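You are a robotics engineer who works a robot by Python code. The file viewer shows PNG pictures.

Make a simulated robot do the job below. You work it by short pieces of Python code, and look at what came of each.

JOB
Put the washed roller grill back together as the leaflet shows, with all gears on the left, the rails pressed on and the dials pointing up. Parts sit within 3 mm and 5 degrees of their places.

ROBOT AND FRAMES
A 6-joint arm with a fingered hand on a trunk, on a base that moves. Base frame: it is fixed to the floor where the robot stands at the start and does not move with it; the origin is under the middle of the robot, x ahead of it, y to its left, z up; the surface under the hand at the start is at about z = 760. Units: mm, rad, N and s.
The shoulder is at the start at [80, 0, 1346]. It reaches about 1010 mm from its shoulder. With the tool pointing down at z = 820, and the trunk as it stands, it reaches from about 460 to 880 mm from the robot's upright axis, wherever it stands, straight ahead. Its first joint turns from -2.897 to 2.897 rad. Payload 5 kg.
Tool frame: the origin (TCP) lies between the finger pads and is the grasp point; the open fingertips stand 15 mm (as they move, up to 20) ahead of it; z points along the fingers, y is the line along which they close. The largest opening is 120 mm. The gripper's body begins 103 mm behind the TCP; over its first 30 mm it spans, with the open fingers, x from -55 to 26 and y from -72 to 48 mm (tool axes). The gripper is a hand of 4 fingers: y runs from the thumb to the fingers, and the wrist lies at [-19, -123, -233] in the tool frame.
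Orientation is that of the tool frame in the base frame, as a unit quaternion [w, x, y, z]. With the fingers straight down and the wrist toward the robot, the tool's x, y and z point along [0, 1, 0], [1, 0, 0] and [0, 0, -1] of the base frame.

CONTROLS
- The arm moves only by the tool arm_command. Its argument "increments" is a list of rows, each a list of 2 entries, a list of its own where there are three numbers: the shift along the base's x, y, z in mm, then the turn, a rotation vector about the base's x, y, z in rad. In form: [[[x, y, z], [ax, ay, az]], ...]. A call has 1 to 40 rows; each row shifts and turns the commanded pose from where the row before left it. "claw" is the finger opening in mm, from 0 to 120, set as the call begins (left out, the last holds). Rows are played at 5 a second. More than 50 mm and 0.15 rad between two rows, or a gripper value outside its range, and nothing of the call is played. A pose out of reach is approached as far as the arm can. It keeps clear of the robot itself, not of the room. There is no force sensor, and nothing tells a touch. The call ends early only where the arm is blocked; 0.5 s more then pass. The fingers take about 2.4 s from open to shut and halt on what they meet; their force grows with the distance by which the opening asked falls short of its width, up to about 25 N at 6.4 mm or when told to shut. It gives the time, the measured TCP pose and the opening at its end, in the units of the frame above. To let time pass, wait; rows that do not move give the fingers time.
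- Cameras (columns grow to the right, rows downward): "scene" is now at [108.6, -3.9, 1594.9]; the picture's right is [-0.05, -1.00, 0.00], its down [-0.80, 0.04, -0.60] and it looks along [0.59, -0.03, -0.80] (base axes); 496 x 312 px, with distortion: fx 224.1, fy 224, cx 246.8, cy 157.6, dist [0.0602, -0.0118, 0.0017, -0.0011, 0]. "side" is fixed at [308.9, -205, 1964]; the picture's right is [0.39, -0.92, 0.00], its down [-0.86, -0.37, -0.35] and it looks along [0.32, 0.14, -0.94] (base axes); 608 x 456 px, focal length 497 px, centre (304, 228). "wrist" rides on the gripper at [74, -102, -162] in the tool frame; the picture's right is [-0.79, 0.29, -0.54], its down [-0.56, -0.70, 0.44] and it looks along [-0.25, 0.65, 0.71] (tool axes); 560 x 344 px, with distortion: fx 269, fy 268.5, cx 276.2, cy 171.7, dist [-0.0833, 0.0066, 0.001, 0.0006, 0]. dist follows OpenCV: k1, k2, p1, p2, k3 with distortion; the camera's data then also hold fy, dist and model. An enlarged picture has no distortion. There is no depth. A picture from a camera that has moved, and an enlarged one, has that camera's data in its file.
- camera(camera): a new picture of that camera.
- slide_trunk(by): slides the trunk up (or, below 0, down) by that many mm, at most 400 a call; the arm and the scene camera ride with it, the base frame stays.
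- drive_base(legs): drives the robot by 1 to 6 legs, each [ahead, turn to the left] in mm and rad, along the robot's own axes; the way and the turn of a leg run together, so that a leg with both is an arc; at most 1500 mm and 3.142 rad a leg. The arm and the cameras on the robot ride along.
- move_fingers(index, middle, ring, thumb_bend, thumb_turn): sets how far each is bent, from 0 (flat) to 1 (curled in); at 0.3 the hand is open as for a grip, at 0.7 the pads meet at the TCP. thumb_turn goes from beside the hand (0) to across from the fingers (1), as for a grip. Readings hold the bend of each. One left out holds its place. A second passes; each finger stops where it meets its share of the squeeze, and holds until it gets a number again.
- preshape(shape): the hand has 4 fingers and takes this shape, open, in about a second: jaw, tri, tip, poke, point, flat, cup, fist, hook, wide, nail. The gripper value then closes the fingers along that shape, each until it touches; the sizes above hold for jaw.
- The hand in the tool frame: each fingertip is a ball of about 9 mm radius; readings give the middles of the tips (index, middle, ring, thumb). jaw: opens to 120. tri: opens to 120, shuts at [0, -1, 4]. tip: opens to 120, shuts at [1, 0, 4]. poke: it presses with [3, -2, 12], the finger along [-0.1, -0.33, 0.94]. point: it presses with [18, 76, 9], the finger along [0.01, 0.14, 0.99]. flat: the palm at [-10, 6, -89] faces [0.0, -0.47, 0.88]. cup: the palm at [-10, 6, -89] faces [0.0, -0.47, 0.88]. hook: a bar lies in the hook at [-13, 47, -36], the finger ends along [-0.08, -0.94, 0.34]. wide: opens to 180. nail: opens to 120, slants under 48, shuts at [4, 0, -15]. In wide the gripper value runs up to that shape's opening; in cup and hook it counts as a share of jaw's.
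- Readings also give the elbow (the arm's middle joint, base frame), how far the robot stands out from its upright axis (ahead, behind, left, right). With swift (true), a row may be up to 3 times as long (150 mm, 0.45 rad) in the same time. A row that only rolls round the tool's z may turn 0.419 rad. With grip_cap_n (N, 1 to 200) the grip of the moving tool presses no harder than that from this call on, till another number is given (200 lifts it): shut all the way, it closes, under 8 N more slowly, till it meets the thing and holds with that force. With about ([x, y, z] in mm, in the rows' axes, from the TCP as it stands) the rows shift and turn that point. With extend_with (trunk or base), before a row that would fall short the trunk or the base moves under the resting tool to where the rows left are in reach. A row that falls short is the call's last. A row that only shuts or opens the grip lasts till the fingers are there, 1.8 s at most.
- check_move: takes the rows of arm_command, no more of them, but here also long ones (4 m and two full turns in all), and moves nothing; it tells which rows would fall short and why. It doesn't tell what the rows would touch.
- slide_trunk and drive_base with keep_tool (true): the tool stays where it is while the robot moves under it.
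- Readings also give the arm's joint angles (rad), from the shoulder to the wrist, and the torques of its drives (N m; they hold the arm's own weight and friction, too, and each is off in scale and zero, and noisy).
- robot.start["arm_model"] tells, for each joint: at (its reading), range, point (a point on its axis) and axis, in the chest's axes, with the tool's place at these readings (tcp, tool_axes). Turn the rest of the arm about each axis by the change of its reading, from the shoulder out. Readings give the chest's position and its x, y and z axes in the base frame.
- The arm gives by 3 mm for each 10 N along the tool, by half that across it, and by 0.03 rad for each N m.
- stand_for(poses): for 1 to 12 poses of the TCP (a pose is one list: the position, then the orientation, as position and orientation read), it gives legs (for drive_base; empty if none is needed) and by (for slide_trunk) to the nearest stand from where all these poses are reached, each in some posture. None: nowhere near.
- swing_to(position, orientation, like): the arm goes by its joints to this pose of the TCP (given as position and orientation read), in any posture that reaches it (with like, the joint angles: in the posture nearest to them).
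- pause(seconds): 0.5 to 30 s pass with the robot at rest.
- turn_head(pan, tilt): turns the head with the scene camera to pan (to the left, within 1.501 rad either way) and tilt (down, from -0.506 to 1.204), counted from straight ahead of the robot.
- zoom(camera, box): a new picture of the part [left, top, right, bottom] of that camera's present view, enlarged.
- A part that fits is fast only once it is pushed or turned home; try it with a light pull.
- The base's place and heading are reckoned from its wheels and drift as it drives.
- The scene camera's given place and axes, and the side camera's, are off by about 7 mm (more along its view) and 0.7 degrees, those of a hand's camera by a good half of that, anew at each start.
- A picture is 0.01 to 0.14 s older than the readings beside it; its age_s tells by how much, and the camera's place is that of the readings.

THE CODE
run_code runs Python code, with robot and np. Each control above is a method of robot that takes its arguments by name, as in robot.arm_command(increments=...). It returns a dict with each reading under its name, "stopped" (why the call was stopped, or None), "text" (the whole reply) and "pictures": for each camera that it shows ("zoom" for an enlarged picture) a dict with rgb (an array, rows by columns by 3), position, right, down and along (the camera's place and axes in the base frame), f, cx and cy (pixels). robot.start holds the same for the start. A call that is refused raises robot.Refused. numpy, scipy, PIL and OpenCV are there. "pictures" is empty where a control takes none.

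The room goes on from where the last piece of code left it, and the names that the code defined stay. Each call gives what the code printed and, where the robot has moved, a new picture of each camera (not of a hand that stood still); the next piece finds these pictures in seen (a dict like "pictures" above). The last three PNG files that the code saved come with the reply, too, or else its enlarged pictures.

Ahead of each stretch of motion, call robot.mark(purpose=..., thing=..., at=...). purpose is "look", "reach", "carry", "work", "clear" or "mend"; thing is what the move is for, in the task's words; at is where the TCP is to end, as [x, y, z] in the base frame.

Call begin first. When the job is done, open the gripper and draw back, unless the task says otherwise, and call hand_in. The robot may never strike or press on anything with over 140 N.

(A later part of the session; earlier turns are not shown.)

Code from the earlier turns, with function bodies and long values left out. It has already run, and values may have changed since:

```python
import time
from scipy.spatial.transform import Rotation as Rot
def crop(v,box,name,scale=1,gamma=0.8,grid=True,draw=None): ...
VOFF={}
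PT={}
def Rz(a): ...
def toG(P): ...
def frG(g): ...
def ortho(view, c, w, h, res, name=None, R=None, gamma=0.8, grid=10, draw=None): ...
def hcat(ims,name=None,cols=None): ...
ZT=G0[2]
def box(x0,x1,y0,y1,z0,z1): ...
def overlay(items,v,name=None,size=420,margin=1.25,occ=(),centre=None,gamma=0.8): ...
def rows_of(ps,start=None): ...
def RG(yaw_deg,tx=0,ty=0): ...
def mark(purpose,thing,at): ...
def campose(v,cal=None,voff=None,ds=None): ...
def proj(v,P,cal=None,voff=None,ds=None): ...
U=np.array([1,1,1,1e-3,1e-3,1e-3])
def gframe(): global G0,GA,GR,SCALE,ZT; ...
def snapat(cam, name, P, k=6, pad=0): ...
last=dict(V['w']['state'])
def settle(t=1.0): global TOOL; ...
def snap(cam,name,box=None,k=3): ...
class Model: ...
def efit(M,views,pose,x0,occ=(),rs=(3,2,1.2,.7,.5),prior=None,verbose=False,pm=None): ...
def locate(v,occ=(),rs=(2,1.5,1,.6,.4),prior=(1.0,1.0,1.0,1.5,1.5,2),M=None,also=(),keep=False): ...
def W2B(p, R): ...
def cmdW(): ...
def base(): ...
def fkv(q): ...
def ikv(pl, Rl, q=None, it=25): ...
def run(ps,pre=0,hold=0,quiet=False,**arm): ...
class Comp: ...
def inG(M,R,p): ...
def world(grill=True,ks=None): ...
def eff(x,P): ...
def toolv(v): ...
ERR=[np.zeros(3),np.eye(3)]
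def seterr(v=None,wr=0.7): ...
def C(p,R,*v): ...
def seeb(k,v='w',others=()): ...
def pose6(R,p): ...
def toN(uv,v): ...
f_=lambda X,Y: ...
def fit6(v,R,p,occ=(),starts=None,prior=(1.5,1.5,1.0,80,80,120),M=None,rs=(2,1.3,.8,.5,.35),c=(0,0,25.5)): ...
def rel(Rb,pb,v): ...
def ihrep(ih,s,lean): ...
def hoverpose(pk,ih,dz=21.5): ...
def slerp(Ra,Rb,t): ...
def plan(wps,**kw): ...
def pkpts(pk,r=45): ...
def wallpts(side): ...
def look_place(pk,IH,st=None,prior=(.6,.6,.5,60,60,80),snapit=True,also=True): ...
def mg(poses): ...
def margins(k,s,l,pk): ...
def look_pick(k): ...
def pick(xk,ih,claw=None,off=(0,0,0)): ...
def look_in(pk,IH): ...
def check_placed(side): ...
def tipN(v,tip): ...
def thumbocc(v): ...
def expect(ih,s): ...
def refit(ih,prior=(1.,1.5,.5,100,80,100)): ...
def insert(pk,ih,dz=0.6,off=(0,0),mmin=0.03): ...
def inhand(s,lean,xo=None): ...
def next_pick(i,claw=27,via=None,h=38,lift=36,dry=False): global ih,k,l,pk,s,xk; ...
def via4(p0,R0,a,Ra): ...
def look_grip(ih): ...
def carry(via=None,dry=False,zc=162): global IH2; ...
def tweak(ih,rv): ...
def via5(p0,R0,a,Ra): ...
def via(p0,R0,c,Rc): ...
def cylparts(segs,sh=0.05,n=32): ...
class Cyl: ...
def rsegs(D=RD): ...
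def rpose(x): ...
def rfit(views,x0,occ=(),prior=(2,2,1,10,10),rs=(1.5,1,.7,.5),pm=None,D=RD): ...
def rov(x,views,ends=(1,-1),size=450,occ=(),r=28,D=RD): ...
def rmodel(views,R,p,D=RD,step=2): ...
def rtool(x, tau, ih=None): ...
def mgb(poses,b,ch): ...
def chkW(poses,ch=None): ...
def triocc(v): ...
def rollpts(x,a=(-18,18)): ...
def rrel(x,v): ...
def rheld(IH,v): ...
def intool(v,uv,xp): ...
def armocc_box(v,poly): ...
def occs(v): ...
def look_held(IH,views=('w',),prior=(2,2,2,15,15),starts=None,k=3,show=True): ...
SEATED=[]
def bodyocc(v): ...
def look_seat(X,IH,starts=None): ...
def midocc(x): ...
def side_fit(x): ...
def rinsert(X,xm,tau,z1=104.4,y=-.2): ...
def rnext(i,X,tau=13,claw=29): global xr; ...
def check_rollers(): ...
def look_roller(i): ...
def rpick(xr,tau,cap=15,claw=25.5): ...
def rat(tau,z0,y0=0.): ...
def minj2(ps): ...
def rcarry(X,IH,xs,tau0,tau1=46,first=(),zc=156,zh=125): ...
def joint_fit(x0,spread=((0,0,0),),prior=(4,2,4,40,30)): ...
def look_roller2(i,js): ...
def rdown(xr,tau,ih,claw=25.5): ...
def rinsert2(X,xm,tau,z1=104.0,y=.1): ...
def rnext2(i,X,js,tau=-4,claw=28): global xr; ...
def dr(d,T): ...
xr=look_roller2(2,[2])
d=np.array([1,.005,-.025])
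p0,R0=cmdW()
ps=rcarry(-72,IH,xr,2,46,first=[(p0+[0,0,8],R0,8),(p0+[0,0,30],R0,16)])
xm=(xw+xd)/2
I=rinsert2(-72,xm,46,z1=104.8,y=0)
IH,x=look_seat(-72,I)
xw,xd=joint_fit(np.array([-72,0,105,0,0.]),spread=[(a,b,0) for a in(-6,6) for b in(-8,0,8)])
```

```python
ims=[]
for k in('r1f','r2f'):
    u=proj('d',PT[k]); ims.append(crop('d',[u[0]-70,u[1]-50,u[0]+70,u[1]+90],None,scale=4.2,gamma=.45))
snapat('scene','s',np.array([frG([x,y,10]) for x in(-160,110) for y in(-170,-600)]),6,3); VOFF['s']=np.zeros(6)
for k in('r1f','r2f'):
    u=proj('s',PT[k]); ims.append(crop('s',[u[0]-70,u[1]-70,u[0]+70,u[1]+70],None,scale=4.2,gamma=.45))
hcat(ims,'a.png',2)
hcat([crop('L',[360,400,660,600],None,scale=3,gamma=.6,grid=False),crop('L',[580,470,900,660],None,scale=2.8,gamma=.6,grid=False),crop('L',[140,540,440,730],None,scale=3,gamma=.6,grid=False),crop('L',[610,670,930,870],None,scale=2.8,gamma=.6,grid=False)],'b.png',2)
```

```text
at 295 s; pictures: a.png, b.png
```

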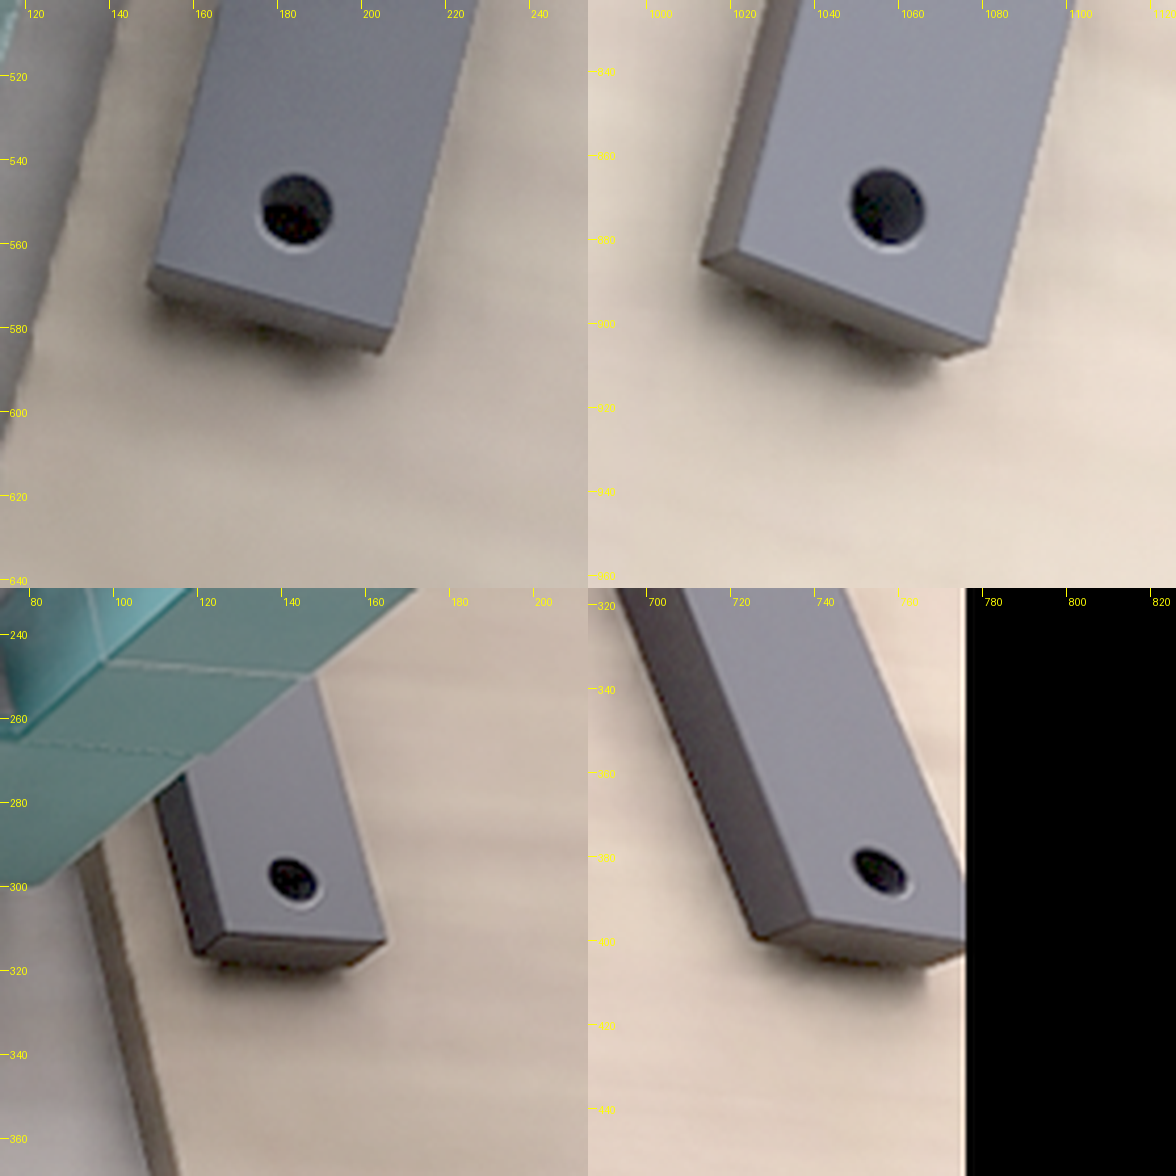

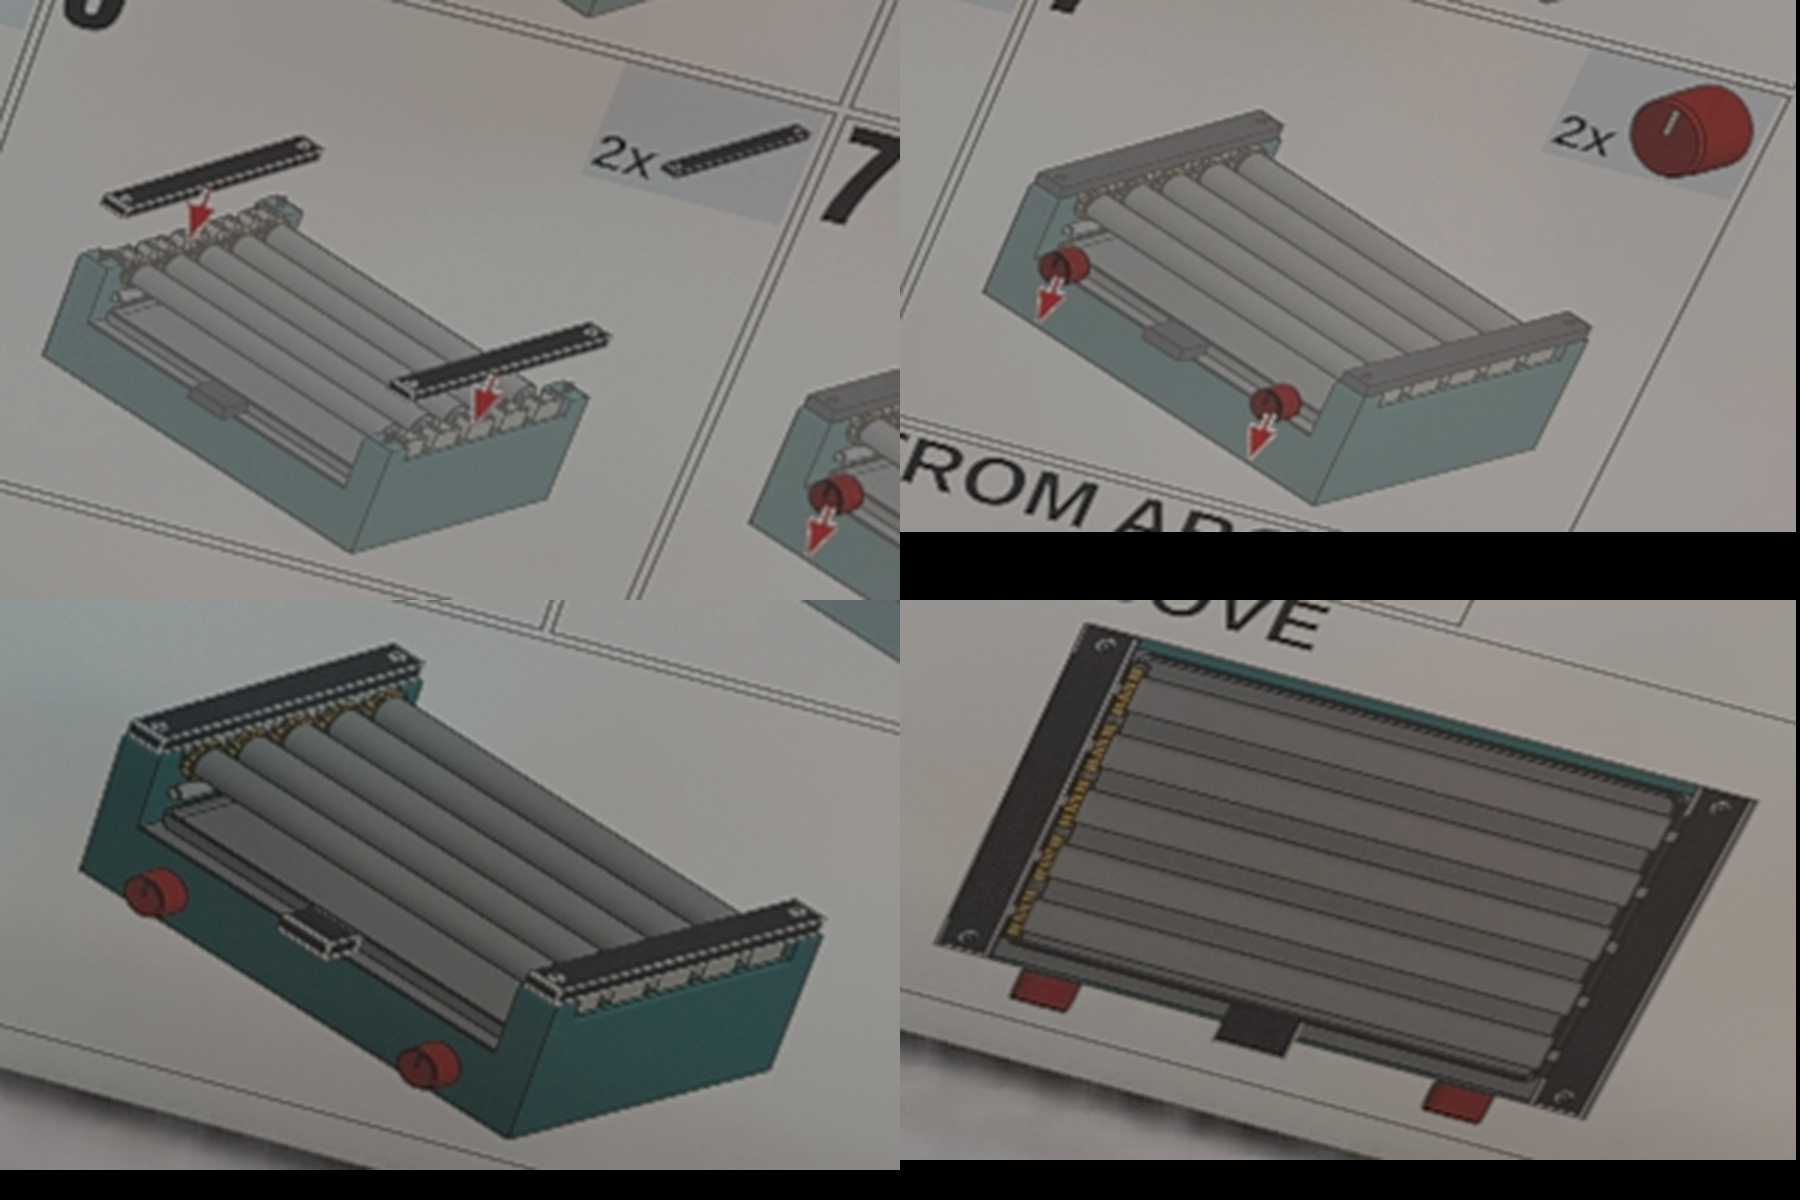

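```python
import linecache
def ring(r,z,n=24,c=(0,0)): a=np.arange(n)*2*np.pi/n; return [[c[0]+r*np.cos(t),c[1]+r*np.sin(t),z] for t in a]
class RailM(Model):
    def __init__(s,L=208,W=23.5,H=12,rh=3.5,step=1.5):
        Model.__init__(s,[box(-L/2,L/2,-W/2,W/2,0,H)],step); a=np.arange(30)*2*np.pi/30
        for c in(-95,95):
            s.P=np.r_[s.P,np.c_[c+rh*np.cos(a),rh*np.sin(a),a*0+H]]; s.D=np.r_[s.D,np.c_[-np.sin(a),np.cos(a),a*0]]
def lpose(x): return GR@Rz(x[2]*1e-3),frG([x[0],x[1],4])
snap('side','d',[325,200,560,380],6); VOFF['d']=VOFF['dB'].copy()
L1=np.array([-10.1,-195,10.]); L2=np.array([-36.3,-561,-88.])
for L,W,H in((208,23.5,12),(206,23.5,12),(208,24,11),(206,24,11),(207,23,11),(206,23,10),(208,24,13)):
    M=RailM(L,W,H); o=[]
    for x0 in(L1,L2):
        x=efit(M,['d'],lpose,x0,rs=(2,1.3,.8,.5)); o+=[x.round(2),round(efit.q,2)]
    print(L,W,H,o)
M=RailM(207,23.5,11.5); ims=[]
for x0 in(L1,L2):
    x=efit(M,['d'],lpose,x0,rs=(2,1.3,.8,.5)); R,p=lpose(x)
    for e in(-1,1): ims.append(overlay([(M,R,p)],'d',size=500,margin=1,centre=np.array([[e*95+a,b,6] for a in(-16,16) for b in(-16,16)])@R.T+p,gamma=.5))
hcat(ims,'a.png',2)
```

```text
208 23.5 12 [array([  -9.96, -195.41,    9.26]), np.float64(0.38), array([ -36.02, -560.89,  -88.09]), np.float64(0.38)]
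206 23.5 12 [array([ -10.73, -195.42,    9.14]), np.float64(0.33), array([ -36.97, -560.8 ,  -88.02]), np.float64(0.36)]
208 24 11 [array([  -9.78, -195.23,    7.56]), np.float64(0.21), array([ -35.82, -561.45,  -88.04]), np.float64(0.36)]
206 24 11 [array([  -9.97, -195.31,    5.37]), np.float64(0.18), array([ -36.79, -561.36,  -88.03]), np.float64(0.36)]
207 23 11 [array([ -10.24, -195.31,   11.28]), np.float64(0.25), array([ -36.26, -560.91,  -87.97]), np.float64(0.39)]
206 23 10 [array([  -9.04, -195.29,   10.75]), np.float64(0.24), array([ -36.54, -561.09,  -87.57]), np.float64(0.25)]
208 24 13 [array([ -10.26, -195.09,    9.12]), np.float64(0.35), array([ -36.24, -560.75,  -88.17]), np.float64(0.18)]
at 295 s; pictures: a.png
```

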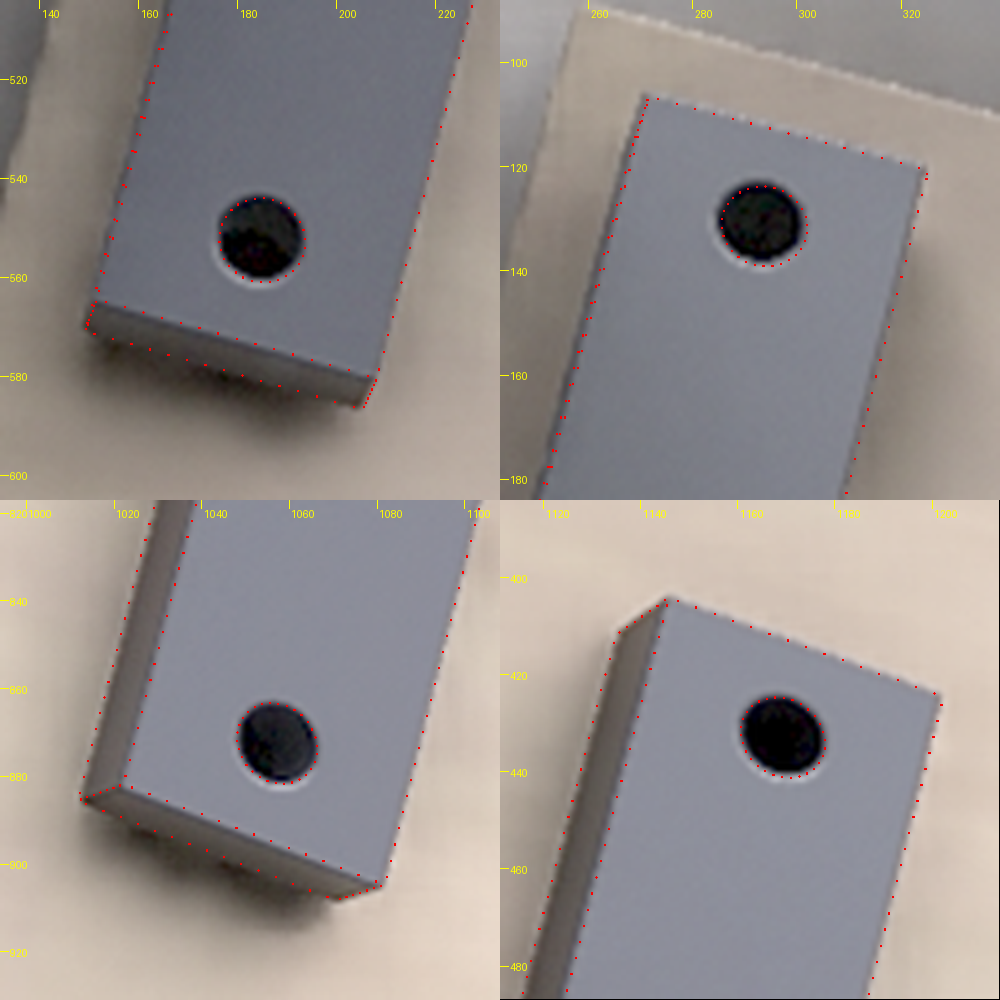

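```python
def dmat(x): return GR@Rz(np.radians(x[2])),frG([x[0],x[1],4])
def dshaft(sg,out=0,roll=0): return GR@Rot.from_rotvec([np.radians(roll),0,0]).as_matrix()@np.array([[0,0,-1],[0,1,0],[1,0,0.]]),frG([-105-out,sg*105,27.7])
def dtool(Rp,beta,case,phi=0,s=13.5,zt=4):
    R,p=Rp; b=np.radians(beta); z=np.array([-np.sin(b),0,-np.cos(b)]); y=np.array([0,1. if case==2 else -1.,0]); T=R@Rz(np.radians(phi))@np.c_[np.cross(y,z),y,z]
    return p+R[:,2]*s-T[:,2]*zt,T
DA=np.array([-12,-472,11.]); DB=np.array([-77,-474,-75.])
SETS={}
for yw in(90,-90):
    SETS[f'r1_{yw}']=[(frG([-10,-240,z]),RG(yw)) for z in(18,150)]
    SETS[f'r2_{yw}']=[(frG([-36,-561,z]),RG(yw-5)) for z in(18,100)]
    SETS[f'L_{yw}']=[(frG([0,151,z]),RG(yw)) for z in(128,170)]
    SETS[f'R_{yw}']=[(frG([0,-151,z]),RG(yw)) for z in(128,170)]
for nm,D in(('A',DA),('B',DB)):
    SETS[f'{nm}2']=[dtool(dmat(D),20,2)]; SETS[f'{nm}1']=[dtool(dmat(D),40,1)]
for nm,sg in(('sL',1),('sR',-1)):
    SETS[f'{nm}2']=[dtool(dshaft(sg,o),20,2) for o in(0,25)]; SETS[f'{nm}1']=[dtool(dshaft(sg,o),40,1) for o in(0,25)]
def shoulder_margins(sets,sG,ch):
    # shoulder axis at sG (G frame), heading along Gx
    out={}; P=[];Rr=[];ix=[]
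    for k,ps in sets.items():
        for p,R in ps: P.append((p-frG([sG[0]-80,sG[1],0]))@GR+[0,0,ZT-ch]); Rr.append(GR.T@R); ix.append(k)
    m,q=ikv(np.array(P),np.array(Rr),it=35); ix=np.array(ix)
    return {k:round(float(m[ix==k].min()),2) for k in sets}
print(list(SETS))
for ch in(1200,1340):
  for sx in(-500,-620):
    for sy in(300,0,-200,-400,-600):
        print(ch,sx,sy,' '.join(f'{k}:{v:.2f}' if v>0.02 else '' for k,v in shoulder_margins(SETS,(sx,sy),ch).items()))
```

```text
['r1_90', 'r2_90', 'L_90', 'R_90', 'r1_-90', 'r2_-90', 'L_-90', 'R_-90', 'A2', 'A1', 'B2', 'B1', 'sL2', 'sL1', 'sR2', 'sR1']
1200 -500 300     r1_-90:0.26   R_-90:0.08     sL2:0.09   sR1:0.14
1200 -500 0      r2_-90:0.33    A1:0.35 B2:0.19     
1200 -500 -200           B2:0.03     
1200 -500 -400   L_90:0.33        B2:0.10  sL2:0.30   
1200 -500 -600    R_90:0.13       B2:0.24  sL2:0.74  sR2:0.27 
1200 -620 300     r1_-90:0.09   R_-90:0.28     sL2:0.31 sL1:0.05 sR2:0.16 sR1:0.31
1200 -620 0      r2_-90:0.10        sL1:0.23 sR2:0.15 sR1:0.03
1200 -620 -200   L_90:0.19   r2_-90:0.14     B2:0.23  sL2:0.08 sL1:0.08  sR1:0.21
1200 -620 -400    R_90:0.05       B2:0.26  sL2:0.43  sR2:0.07 sR1:0.08
1200 -620 -600 r1_90:0.21   R_90:0.38       B2:0.39  sL2:0.45  sR2:0.41 sR1:0.09
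1340 -500 300     r1_-90:0.52   R_-90:0.33        sR1:0.06
1340 -500 0     r1_-90:0.07 r2_-90:0.53          
1340 -500 -200   L_90:0.22   r2_-90:0.28    A1:0.24 B2:0.30   sL1:0.05  
1340 -500 -400   L_90:0.55 R_90:0.09       B2:0.23  sL2:0.27   sR1:0.05
1340 -500 -600 r1_90:0.26   R_90:0.37     A2:0.06  B2:0.09    sR2:0.25 
1340 -620 300   L_90:0.03    L_-90:0.08 R_-90:0.46     sL2:0.06   sR1:0.25
1340 -620 0   L_90:0.15 R_90:0.03 r1_-90:0.20   R_-90:0.08      sL1:0.16 sR2:0.12 
1340 -620 -200 r1_90:0.04  L_90:0.42 R_90:0.07  r2_-90:0.40     B2:0.52  sL2:0.05 sL1:0.22  sR1:0.14
1340 -620 -400 r1_90:0.18 r2_90:0.09  R_90:0.27  r2_-90:0.13     B2:0.49  sL2:0.42  sR2:0.04 sR1:0.24
1340 -620 -600 r1_90:0.07 r2_90:0.15         B2:0.38    sR2:0.40
at 295 s; pictures: none, as the robot has not moved
```

```python
def ikm(pl,Rl,seeds=((None,),(1.3,-1.),(-1.3,-1.),(0,.8))):
    w=pl+Rl@np.array([-19,-123,-233.]); az=np.arctan2(w[:,1],w[:,0]-80); o=np.ones(len(pl)); best=-2*o; Q=np.zeros((len(pl),7))
    for s in seeds:
        if s[0] is None: m,q=ikv(pl,Rl,it=30)
        else:
            q=np.stack([-az,.4*o,0*o,1.4*o,s[0]*o,s[1]*o,0*o],1); Ra=fkv(q)[1]
            # turn the last joint so that the tool is nearest to its aim
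            b=[]; 
            for a in np.arange(-2.5,2.6,.5):
                q[:,6]=a; b.append(np.einsum('nij,nij->n',fkv(q)[1],Rl))
            q[:,6]=np.arange(-2.5,2.6,.5)[np.argmax(b,0)]; m,q=ikv(pl,Rl,q,it=30)
        k=m>best; best[k]=m[k]; Q[k]=q[k]
    return best,Q
SX=np.arange(-460,-801,-40); SY=np.arange(-800,401,50); CH=np.array([1100,1200,1300,1400,1480,1555])
GRID=np.array([[a,b,c] for a in SX for b in SY for c in CH]); print(len(GRID))
def gridm(poses,seeds=((None,),(1.3,-1.),(-1.3,-1.))):
    M=np.ones(len(GRID))*9
    for p,R in poses:
        g=toG(p); pl=np.c_[g[0]-GRID[:,0]+80,g[1]-GRID[:,1],p[2]-GRID[:,2]]; m,q=ikm(pl,np.tile(GR.T@R,(len(pl),1,1)),seeds); M=np.minimum(M,m)
    return M.reshape(len(SX),len(SY),len(CH))
t0=time.time(); GM={k:gridm(v) for k,v in SETS.items()}; print(time.time()-t0)
def best(keys,n=6,samech=False):
    A=np.array([GM[k] for k in keys]); S=A.min(0).max(-1) if samech else A.max(-1).min(0)
    for i in np.argsort(-S.ravel())[:n]:
        a,b=np.unravel_index(i,S.shape); print(keys,SX[a],SY[b],round(S[a,b],2),[(int(CH[A[j,a,b].argmax()]),round(float(A[j,a,b].max()),2)) for j in range(len(keys))])
for keys in(['r1_90','L_90','r2_90','R_90'],['r1_-90','L_-90','r2_-90','R_-90'],['A2','B2','sL2','sR2'],['A1','sL1','B2','sR2'],['A1','sR1','B2','sL2']): best(keys,4)
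```

```text
1350
36.29996728897095
['r1_90', 'L_90', 'r2_90', 'R_90'] -460 -500 0.33 [(1480, 0.4), (1200, 0.46), (1555, 0.33), (1555, 0.59)]
['r1_90', 'L_90', 'r2_90', 'R_90'] -460 -450 0.3 [(1555, 0.43), (1300, 0.55), (1555, 0.3), (1555, 0.53)]
['r1_90', 'L_90', 'r2_90', 'R_90'] -540 -450 0.22 [(1480, 0.39), (1100, 0.22), (1480, 0.24), (1480, 0.49)]
['r1_90', 'L_90', 'r2_90', 'R_90'] -500 -450 0.17 [(1480, 0.36), (1200, 0.46), (1480, 0.17), (1555, 0.62)]
['r1_-90', 'L_-90', 'r2_-90', 'R_-90'] -540 100 0.24 [(1480, 0.4), (1555, 0.24), (1100, 0.27), (1555, 0.56)]
['r1_-90', 'L_-90', 'r2_-90', 'R_-90'] -540 0 0.22 [(1480, 0.4), (1555, 0.22), (1300, 0.44), (1555, 0.43)]
['r1_-90', 'L_-90', 'r2_-90', 'R_-90'] -540 50 0.22 [(1480, 0.47), (1555, 0.22), (1200, 0.45), (1555, 0.49)]
['r1_-90', 'L_-90', 'r2_-90', 'R_-90'] -580 50 0.18 [(1400, 0.33), (1555, 0.18), (1100, 0.35), (1555, 0.52)]
['A2', 'B2', 'sL2', 'sR2'] -500 -650 0.25 [(1400, 0.29), (1200, 0.25), (1100, 0.7), (1100, 0.48)]
['A2', 'B2', 'sL2', 'sR2'] -500 -600 0.24 [(1400, 0.24), (1200, 0.24), (1100, 0.83), (1480, 0.4)]
['A2', 'B2', 'sL2', 'sR2'] -500 -550 0.2 [(1400, 0.2), (1200, 0.25), (1100, 0.71), (1100, 0.28)]
['A2', 'B2', 'sL2', 'sR2'] -500 -700 0.19 [(1400, 0.19), (1200, 0.27), (1100, 0.31), (1100, 0.58)]
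['A1', 'sL1', 'B2', 'sR2'] -580 -50 0.12 [(1100, 0.14), (1400, 0.19), (1200, 0.28), (1100, 0.12)]
['A1', 'sL1', 'B2', 'sR2'] -580 -150 0.12 [(1200, 0.22), (1300, 0.17), (1300, 0.37), (1555, 0.12)]
['A1', 'sL1', 'B2', 'sR2'] -580 -200 0.09 [(1200, 0.12), (1300, 0.14), (1400, 0.58), (1555, 0.09)]
['A1', 'sL1', 'B2', 'sR2'] -620 -200 0.09 [(1100, 0.09), (1300, 0.21), (1300, 0.42), (1555, 0.19)]
['A1', 'sR1', 'B2', 'sL2'] -580 -150 0.14 [(1200, 0.22), (1100, 0.14), (1300, 0.37), (1555, 0.18)]
['A1', 'sR1', 'B2', 'sL2'] -580 -200 0.12 [(1200, 0.12), (1200, 0.14), (1400, 0.58), (1555, 0.26)]
['A1', 'sR1', 'B2', 'sL2'] -500 -300 0.11 [(1400, 0.25), (1400, 0.11), (1555, 0.49), (1555, 0.2)]
['A1', 'sR1', 'B2', 'sL2'] -540 -250 0.1 [(1300, 0.15), (1400, 0.1), (1480, 0.59), (1100, 0.15)]
at 295 s; pictures: none, as the robot has not moved
```

```python
def Rpush(yaw,tau,lean): return GR@Rot.from_rotvec([np.radians(lean),0,0]).as_matrix()@GR.T@RG(yaw,-tau)
TH=np.array([0,-27.5,3.])
print(Rpush(0,25,30)[:,2]@GR)
b=base(); ch=last['chest position'][2]
for yaw,tau,lean in((0,25,30),(-15,25,30),(-30,20,30),(0,15,30),(-20,15,32)):
    R=Rpush(yaw,tau,lean); P=[(frG([-10,y,z])-R@TH,R) for y,z in((-177,60),(-177,18),(-222,18))]
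    m,q=mgb(P,b,ch); p=P[1][0]
    pts=dict(index=(10.5,27.5,4.5),middle=(-11,27.5,4),ring=(-33,-8,-66),knuckle=(0,-42,-60),cam=(74,-102,-162),wrist=(-19,-123,-233),iknu=(29,40,-60),body=(26,-62,-103),pinky=(-60,0,-60))
    print(yaw,tau,lean,m,q[1].round(2),{k:toG(p+R@np.array(v)).round(0).astype(int).tolist() for k,v in pts.items()})
P=[(frG([-10,-240,18]),RG(-90,2)),(frG([-10,-240,150]),RG(-90,2)),(frG([0,-151,150]),RG(-90,2)),(frG([0,-151,128]),RG(-90,2)),(frG([95,-151,135]),RG(-90)),(frG([-95,-151,135]),RG(-90)),(frG([95,-151,135]),RG(-70)),(frG([-95,-151,135]),RG(-70))]
for c in(ch,1400,1450): m,q=mgb(P,b,c); print(c,m)
print(q.round(2))
```

```text
[ 0.42  0.45 -0.78]
0 25 30 [-1. -1. -1.] [ 1.72  0.84  0.    0.36  1.22 -1.22 -1.25] {'index': [40, -179, 42], 'middle': [40, -198, 32], 'ring': [-21, -241, 63], 'knuckle': [-50, -202, 62], 'cam': [-147, -172, 157], 'wrist': [-196, -280, 159], 'iknu': [25, -195, 107], 'body': [-86, -195, 102], 'pinky': [-12, -263, 48]}
-15 25 30 [ 0.51  0.29 -1.  ] [ 1.68  0.72  0.    0.64  1.06 -1.06 -0.92] {'index': [41, -190, 35], 'middle': [36, -209, 26], 'ring': [-30, -237, 65], 'knuckle': [-48, -194, 67], 'cam': [-123, -143, 174], 'wrist': [-195, -238, 183], 'iknu': [31, -203, 102], 'body': [-77, -179, 111], 'pinky': [-27, -261, 49]}
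-30 20 30 [0.68 0.53 0.15] [ 1.62  0.64  0.    0.88  0.71 -1.04 -0.46] {'index': [40, -200, 25], 'middle': [30, -217, 16], 'ring': [-31, -235, 67], 'knuckle': [-40, -189, 74], 'cam': [-83, -132, 194], 'wrist': [-167, -212, 216], 'iknu': [41, -215, 91], 'body': [-56, -172, 122], 'pinky': [-36, -258, 50]}
0 15 30 [-1. -1. -1.] [ 1.68  0.94  0.    0.24  1.04 -1.24 -1.19] {'index': [44, -174, 34], 'middle': [43, -193, 24], 'ring': [-9, -241, 64], 'knuckle': [-40, -206, 67], 'cam': [-125, -183, 176], 'wrist': [-163, -295, 185], 'iknu': [39, -191, 100], 'body': [-71, -201, 112], 'pinky': [0, -263, 47]}
-20 15 32 [ 0.35  0.02 -1.  ] [ 1.65  0.89  0.    0.37  0.9  -1.06 -0.81] {'index': [44, -191, 24], 'middle': [36, -208, 14], 'ring': [-20, -242, 62], 'knuckle': [-38, -198, 72], 'cam': [-92, -159, 194], 'wrist': [-161, -255, 209], 'iknu': [46, -210, 90], 'body': [-58, -188, 121], 'pinky': [-21, -264, 44]}
1341.0 [0.52 0.5  0.36 0.4  0.54 0.34 0.64 0.44]
1400 [0.21 0.64 0.48 0.53 0.49 0.48 0.69 0.51]
1450 [-1.    0.6   0.6   0.66  0.29  0.53  0.53  0.48]
[[ 1.36  0.88  0.    0.2  -0.63 -0.75  1.22]
 [ 1.36  0.7   0.    0.95 -0.46 -1.24  0.89]
 [ 1.24  0.55  0.    1.22 -0.49 -1.41  0.95]
 [ 1.24  0.54  0.    1.16 -0.5  -1.35  0.98]
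 [ 1.15  0.83  0.    0.64 -0.6  -1.18  1.2 ]
 [ 1.34  0.33  0.    1.52 -0.48 -1.41  0.83]
 [ 1.2   0.71  0.    0.88 -0.42 -1.09  0.75]
 [ 1.41  0.28  0.    1.59 -0.27 -1.28  0.43]]
at 295 s; pictures: none, as the robot has not moved
```

```python
TH=np.array([0,-30.5,3.]); RP=Rpush(-24,31,30)
P=[(frG([-10,y,z])-RP@TH,RP) for y,z in((-182,55),(-177,18),(-220,18))]; m,q=mgb(P,b,ch); p=P[1][0]
pts=dict(index=(10.5,30.5,4.5),middle=(-11,30.5,4),knuckle=(0,-44,-60),cam=(74,-102,-162),wrist=(-19,-123,-233),body=(26,-62,-103),pinky=(-60,0,-60))
print(m,{k:toG(p+RP@np.array(v)).round(0).astype(int).tolist() for k,v in pts.items()},chkW(P))
p0,R0=cmdW(); pre=[W2B(p0+[0,0,dz]-R0[:,2]*d,R0) for d,dz in((0,-.5),(0,-.5),(1.2,0),(4,0),(11,0),(22,0),(33,1),(40,3))]
ERR[0]=GR@np.array([1.5,-2,-.5]); ERR[1]=np.eye(3)
h=P[0][0]
wps=[(frG([-85,-50,166]),slerp(R0,RP,.25)),(frG([-30,-190,168]),slerp(R0,RP,.9)),(frG([-10,-205,125])-RP@TH,RP),C(h,RP,28)]
ps=plan(wps,start=pre[-1]); print(np.array([toG(p+R@TH) for p,R in ps]).round(0).astype(int).tolist())
print(robot.check_move(increments=rows_of(pre+ps))['text'].split('\n')[0])
```

```text
[0.7  0.59 0.29] {'index': [43, -202, 38], 'middle': [34, -220, 29], 'knuckle': [-50, -185, 68], 'cam': [-114, -119, 172], 'wrist': [-201, -199, 184], 'body': [-74, -165, 111], 'pinky': [-40, -257, 52]} every row is in reach
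10 rows, least margin 0.68 at 0
[[-113, -13, 121], [-104, -48, 141], [-91, -84, 147], [-76, -119, 150], [-61, -155, 153], [-38, -187, 145], [-14, -203, 119], [-11, -196, 91], [-11, -187, 66], [-11, -183, 55]]
every row is in reach
at 295 s; pictures: scene, wrist, side
```

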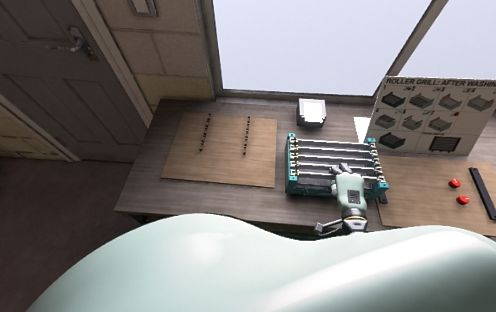

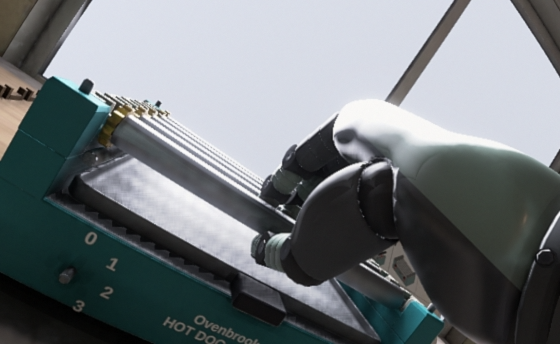

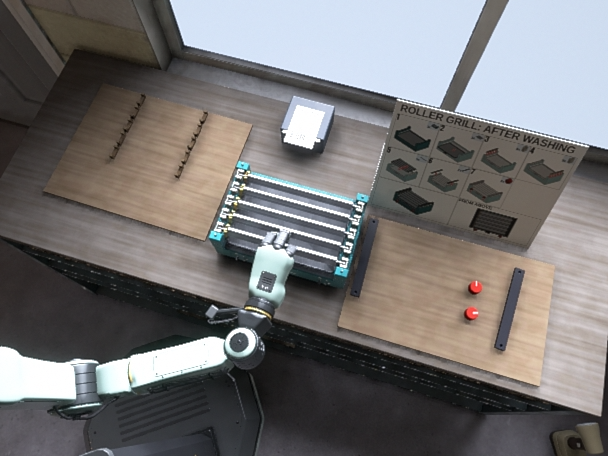

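```python
for yaw,tau,lean in((-24,31,38),(-18,31,36),(-15,35,34),(-20,36,36),(-12,38,30),(-15,40,34)):
    R=Rpush(yaw,tau,lean); P=[(frG([-10,y,z])-R@TH,R) for y,z in((-182,55),(-177,18),(-220,18))]; p=P[1][0]
    print((yaw,tau,lean),[mgb(P,b,c)[0].tolist() for c in(ch,ch-45)],{k:toG(p+R@np.array(v)).round(0).astype(int).tolist() for k,v in pts.items()})
```

```text
(-24, 31, 38) [[0.56, 0.42, -1.0], [0.72, 0.62, 0.33]] {'index': [43, -205, 34], 'middle': [34, -221, 23], 'knuckle': [-50, -192, 66], 'cam': [-114, -141, 179], 'wrist': [-201, -222, 179], 'body': [-74, -178, 112], 'pinky': [-40, -261, 41]}
(-18, 31, 36) [[0.47, 0.3, -1.0], [0.64, 0.54, 0.17]] {'index': [44, -200, 39], 'middle': [37, -217, 27], 'knuckle': [-52, -194, 64], 'cam': [-126, -145, 171], 'wrist': [-207, -232, 169], 'body': [-80, -180, 108], 'pinky': [-35, -263, 42]}
(-15, 35, 34) [[0.49, 0.32, -1.0], [0.67, 0.56, 0.22]] {'index': [42, -198, 44], 'middle': [36, -216, 33], 'knuckle': [-56, -191, 61], 'cam': [-139, -138, 158], 'wrist': [-219, -225, 155], 'body': [-87, -176, 102], 'pinky': [-36, -261, 44]}
(-20, 36, 36) [[0.59, 0.45, -0.07], [0.75, 0.65, 0.37]] {'index': [41, -203, 42], 'middle': [33, -220, 30], 'knuckle': [-55, -189, 62], 'cam': [-130, -132, 164], 'wrist': [-217, -213, 161], 'body': [-84, -172, 104], 'pinky': [-42, -260, 43]}
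(-12, 38, 30) [[0.51, 0.34, -1.0], [0.69, 0.57, 0.26]] {'index': [40, -195, 50], 'middle': [35, -213, 39], 'knuckle': [-58, -189, 59], 'cam': [-149, -129, 145], 'wrist': [-227, -218, 143], 'body': [-93, -171, 96], 'pinky': [-37, -259, 49]}
(-15, 40, 34) [[0.54, 0.38, -1.0], [0.71, 0.6, 0.31]] {'index': [39, -200, 48], 'middle': [33, -217, 37], 'knuckle': [-59, -188, 58], 'cam': [-146, -128, 148], 'wrist': [-230, -212, 141], 'body': [-92, -170, 96], 'pinky': [-42, -259, 44]}
at 295 s; pictures: none, as the robot has not moved
```

```python
RP=Rpush(-19,32,36); h=frG([-10,-181,52])-RP@TH
wps=[(frG([-88,-45,168]),slerp(R0,RP,.2)),(frG([-35,-190,172]),slerp(R0,RP,.9)),(frG([-10,-208,125])-RP@TH,RP),C(h,RP,28)]
ps=plan(wps,start=pre[-1]); print(np.array([toG(p+R@TH) for p,R in ps]).round(0).astype(int).tolist())
t=robot.check_move(increments=rows_of(pre+ps))['text'].split('\n')[0]; print(t); assert t.startswith('every')
mark('clear','roller',pre[-1][0]); run(pre,claw=26,quiet=True)
SEATED.append(np.array([-72,.3,103.4,0,0]))
mark('reach','rail',frG([-10,-177,18])-RP@TH); run(ps,claw=42); settle(.8); print(last['fingertips'])
check_rollers()
snap('wrist','w',None,3); crop('w',None,'a.png',.8,gamma=.6);
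```

```text
11 rows, least margin 0.68 at 0
[[-114, -11, 122], [-107, -45, 142], [-96, -77, 149], [-84, -108, 152], [-72, -140, 155], [-56, -172, 155], [-30, -197, 139], [-12, -204, 112], [-11, -196, 86], [-11, -186, 62], [-11, -182, 52]]
every row is in reach
t 300.2 stop None pos [ 735.9 -198.1  824.6] G [  15.94 -200.39   60.25] err [ 4.43 -0.1  -2.74] [-5.38  3.87 -6.14] w 42.5 chest [114.5, 191.7, 1341.0]
[[12.6, 29.7, 5.1], [-10.9, 30.5, 4.1], [-33.1, -8.0, -66.2], [0.4, -30.3, 2.5]]
med 0.068 n 1642 q 0.19 sd [0.68 0.7  0.66 0.83 0.89 0.69]
s voff [ 0.03 -0.24 -0.31 -0.03  0.37 -0.65]
seated [-72.69   0.32 103.86  -1.12  -2.64] 0.27
at 300 s; pictures: scene, wrist, side, b.png, a.png
```

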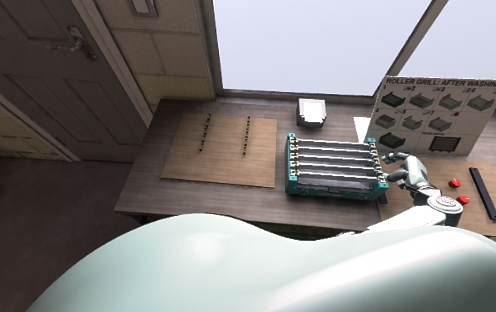

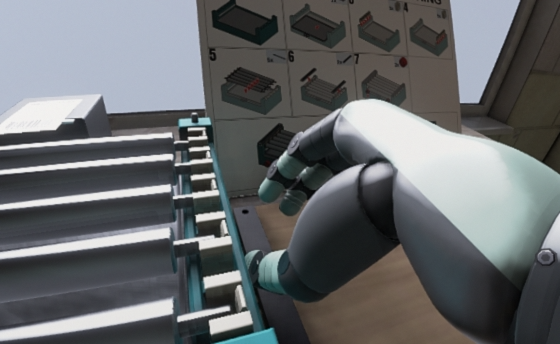

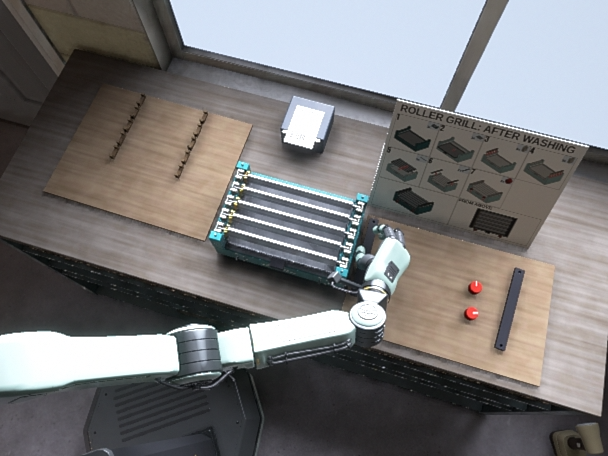

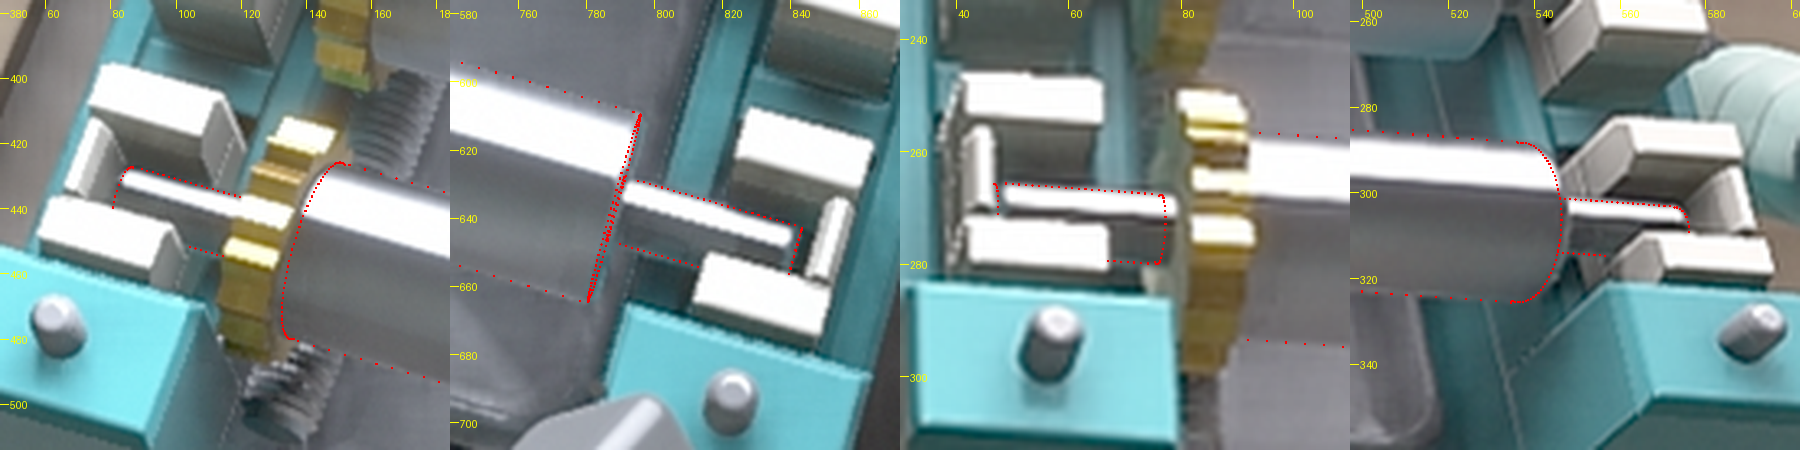

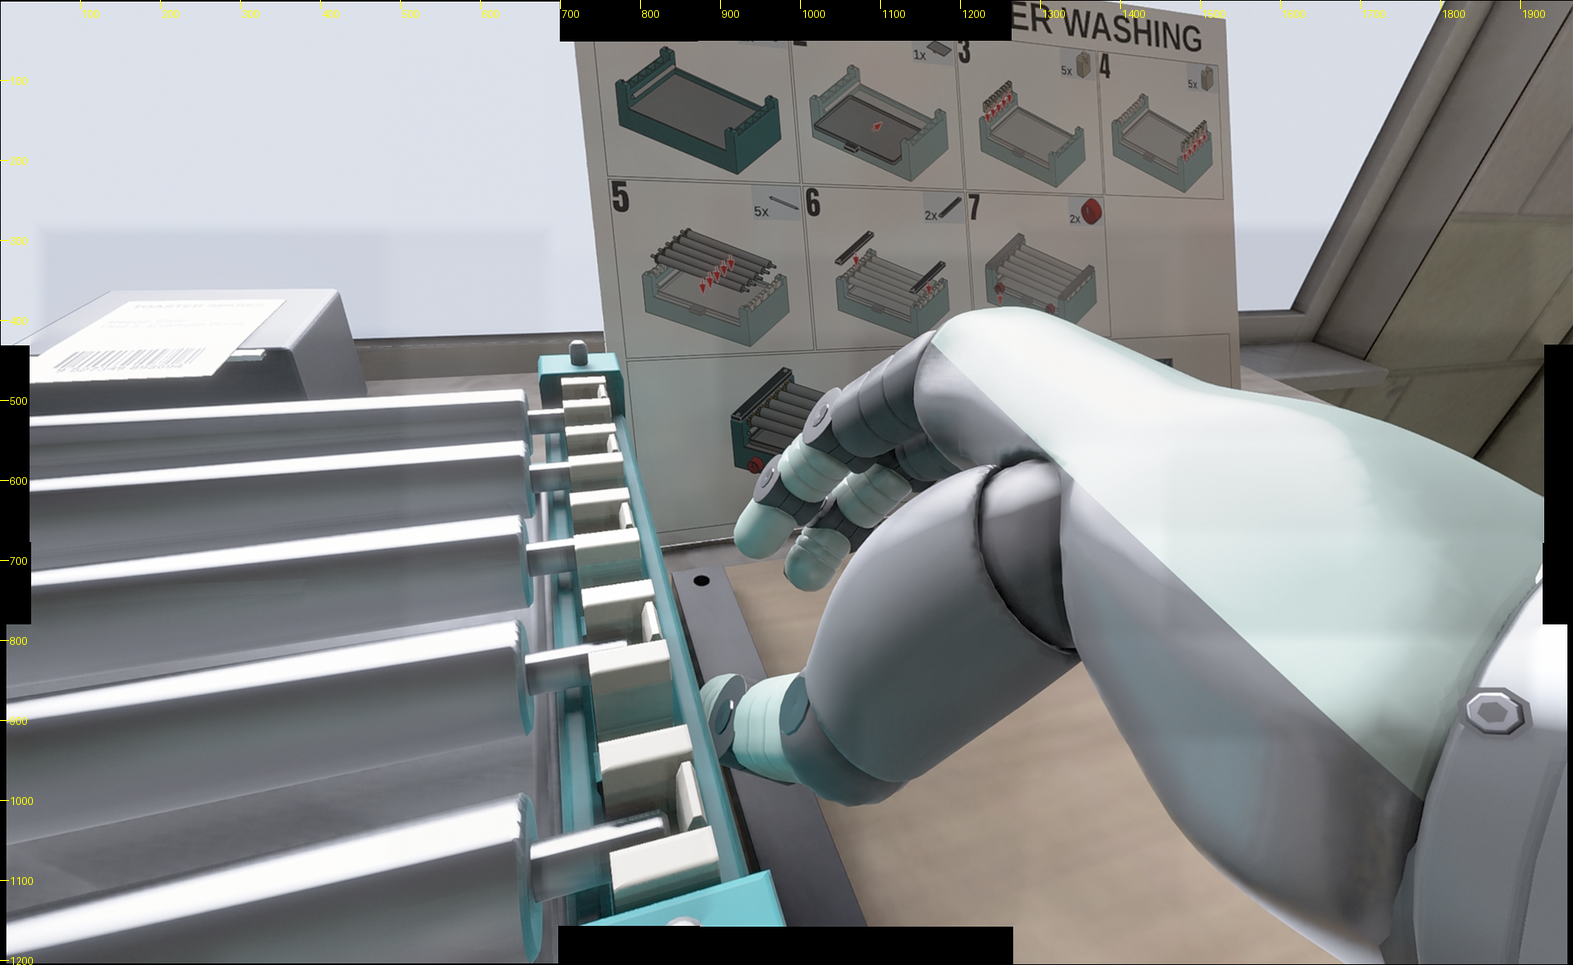

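```python
MR=RailM(207,23.5,11.7,3.45); L1=np.array([-10.1,-195.3,9.]); L2=np.array([-36.3,-561,-88.])
def rocc(v): return [(rmodel([v],*rpose(y),step=30),*rpose(y)) for y in SEATED]
def locw(extra=(),occ=(),prior=(1.5,1.5,1.2,2.5,2.5,3),rs=(4,3,2,1.3,.8,.5,.35),hand=triocc):
    M=Comp(world(ks=[]).items+[inG(*e) for e in extra])
    locate('w',occ=[hand]+rocc('w')+list(occ),rs=rs,prior=prior,M=M); return M
M=locw([(MR,*lpose(L1))]); seterr('w'); Rt,pt=toolv('w'); print('thumb',toG(pt+Rt@np.array(last['fingertips'][3])),'cam',toG(campose('w')[1]))
overlay([(M,GR,G0)],'w','a.png',size=1100,margin=1,centre=frG([[100,-130,125],[-100,-130,110],[100,-230,10],[-60,-220,10]]),occ=[triocc('w')]+rocc('w'),gamma=.6);
```

```text
med 0.036 n 567 q 0.19 sd [0.49 0.27 0.5  2.24 2.13 0.98]
w voff [ 0.44 -0.42 -0.45 -0.28  0.22 -1.8 ]
err G [ 3.93 -1.87 -1.87] [-6.95  2.27 -6.88]
thumb [  -7.43 -180.76   51.23] cam [-125.69 -144.95  206.27]
at 300 s; pictures: a.png
```

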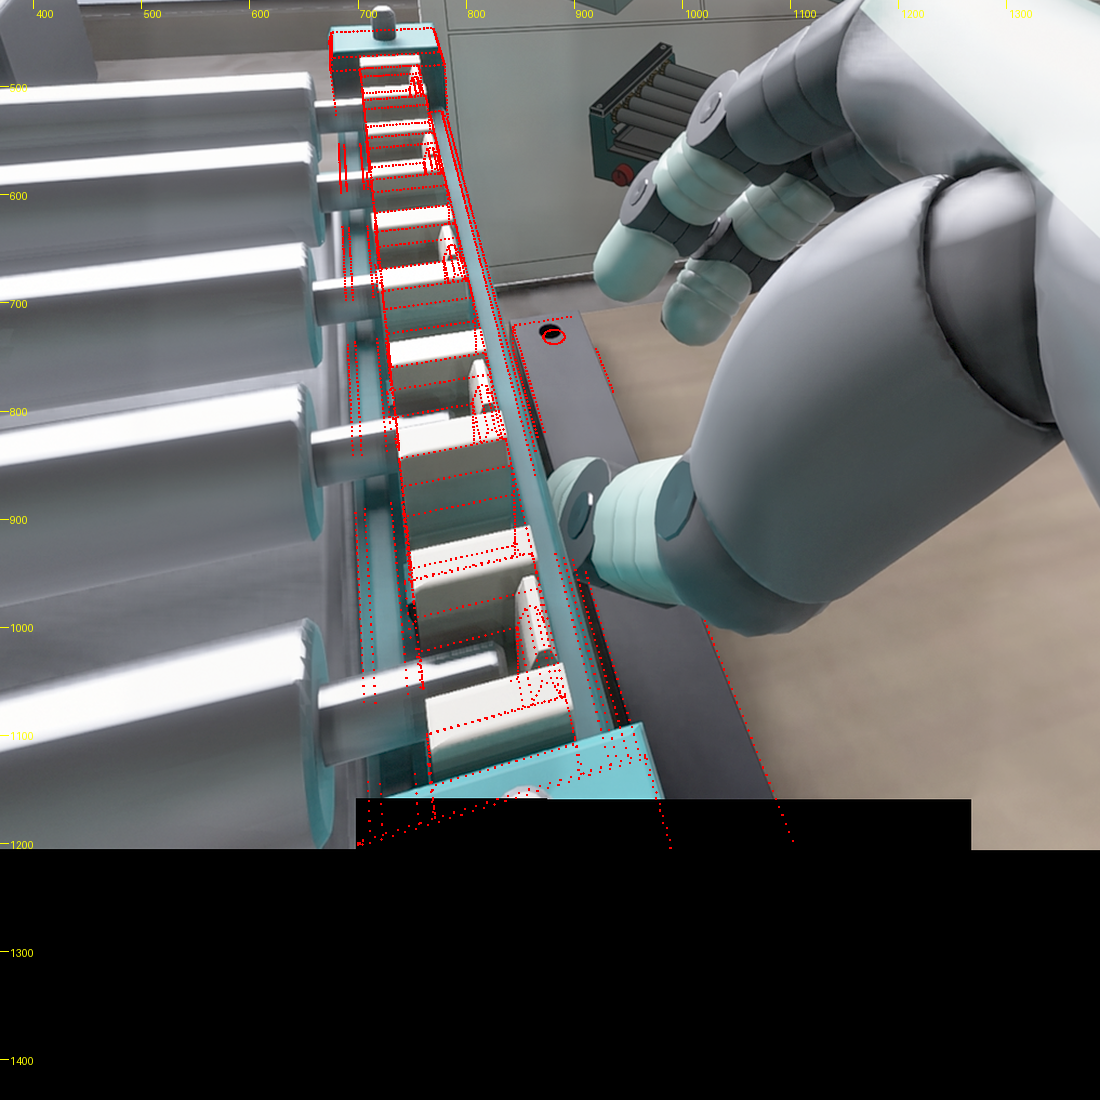

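```python
def locw2(extra=(),occ=(),hand=triocc,d=2.5,v='w',grill=True,prior=(2,2,1.6,3,3,3.5),rs=(2.5,1.6,1,.6,.35)):
    M=Comp((world(ks=[]).items if grill else [])+[inG(*e) for e in extra]); VOFF[v]=np.zeros(6); c=campose(v)[1]; oc=[hand]+rocc(v)+list(occ)
    def pose(x):
        Q=Rot.from_rotvec(x[3:]*1e-3).as_matrix(); return Q.T@GR,Q.T@(G0-c-x[:3])+c
    res=[]
    for s in([0,0,0],[d,0,0],[-d,0,0],[0,d,0],[0,-d,0],[0,0,d],[0,0,-d]):
        x=efit(M,[v],pose,np.r_[GR@np.array(s,float),0,0,0],occ=oc,rs=rs,prior=prior,pm=np.zeros(6)); res.append((round(efit.q,2),x,efit.sd))
    res.sort(key=lambda r:-r[0]); VOFF[v]=res[0][1]*U; print([r[0] for r in res],'voff',res[0][1],'sd',res[0][2]); return M
M=locw2([(MR,*lpose(L1))]); seterr('w'); Rt,pt=toolv('w'); print('thumb',toG(pt+Rt@np.array(last['fingertips'][3])),'cam',toG(campose('w')[1]))
overlay([(M,GR,G0)],'w','a.png',size=1100,margin=1,centre=frG([[100,-130,125],[-70,-130,110],[100,-230,10],[-30,-220,10]]),occ=[triocc('w')]+rocc('w'),gamma=.6);
```

```text
[np.float64(0.21), np.float64(0.2), np.float64(0.19), np.float64(0.17), np.float64(0.16), np.float64(0.16), np.float64(0.14)] voff [-2.02 -0.55 -2.18 -0.24  1.32 -2.49] sd [0.26 0.28 0.55 2.47 2.31 0.99]
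err G [ 1.27 -1.83 -3.76] [-6.8   3.37 -7.57]
thumb [ -10.09 -180.7    49.37] cam [-128.15 -144.83  204.55]
at 300 s; pictures: a.png
```

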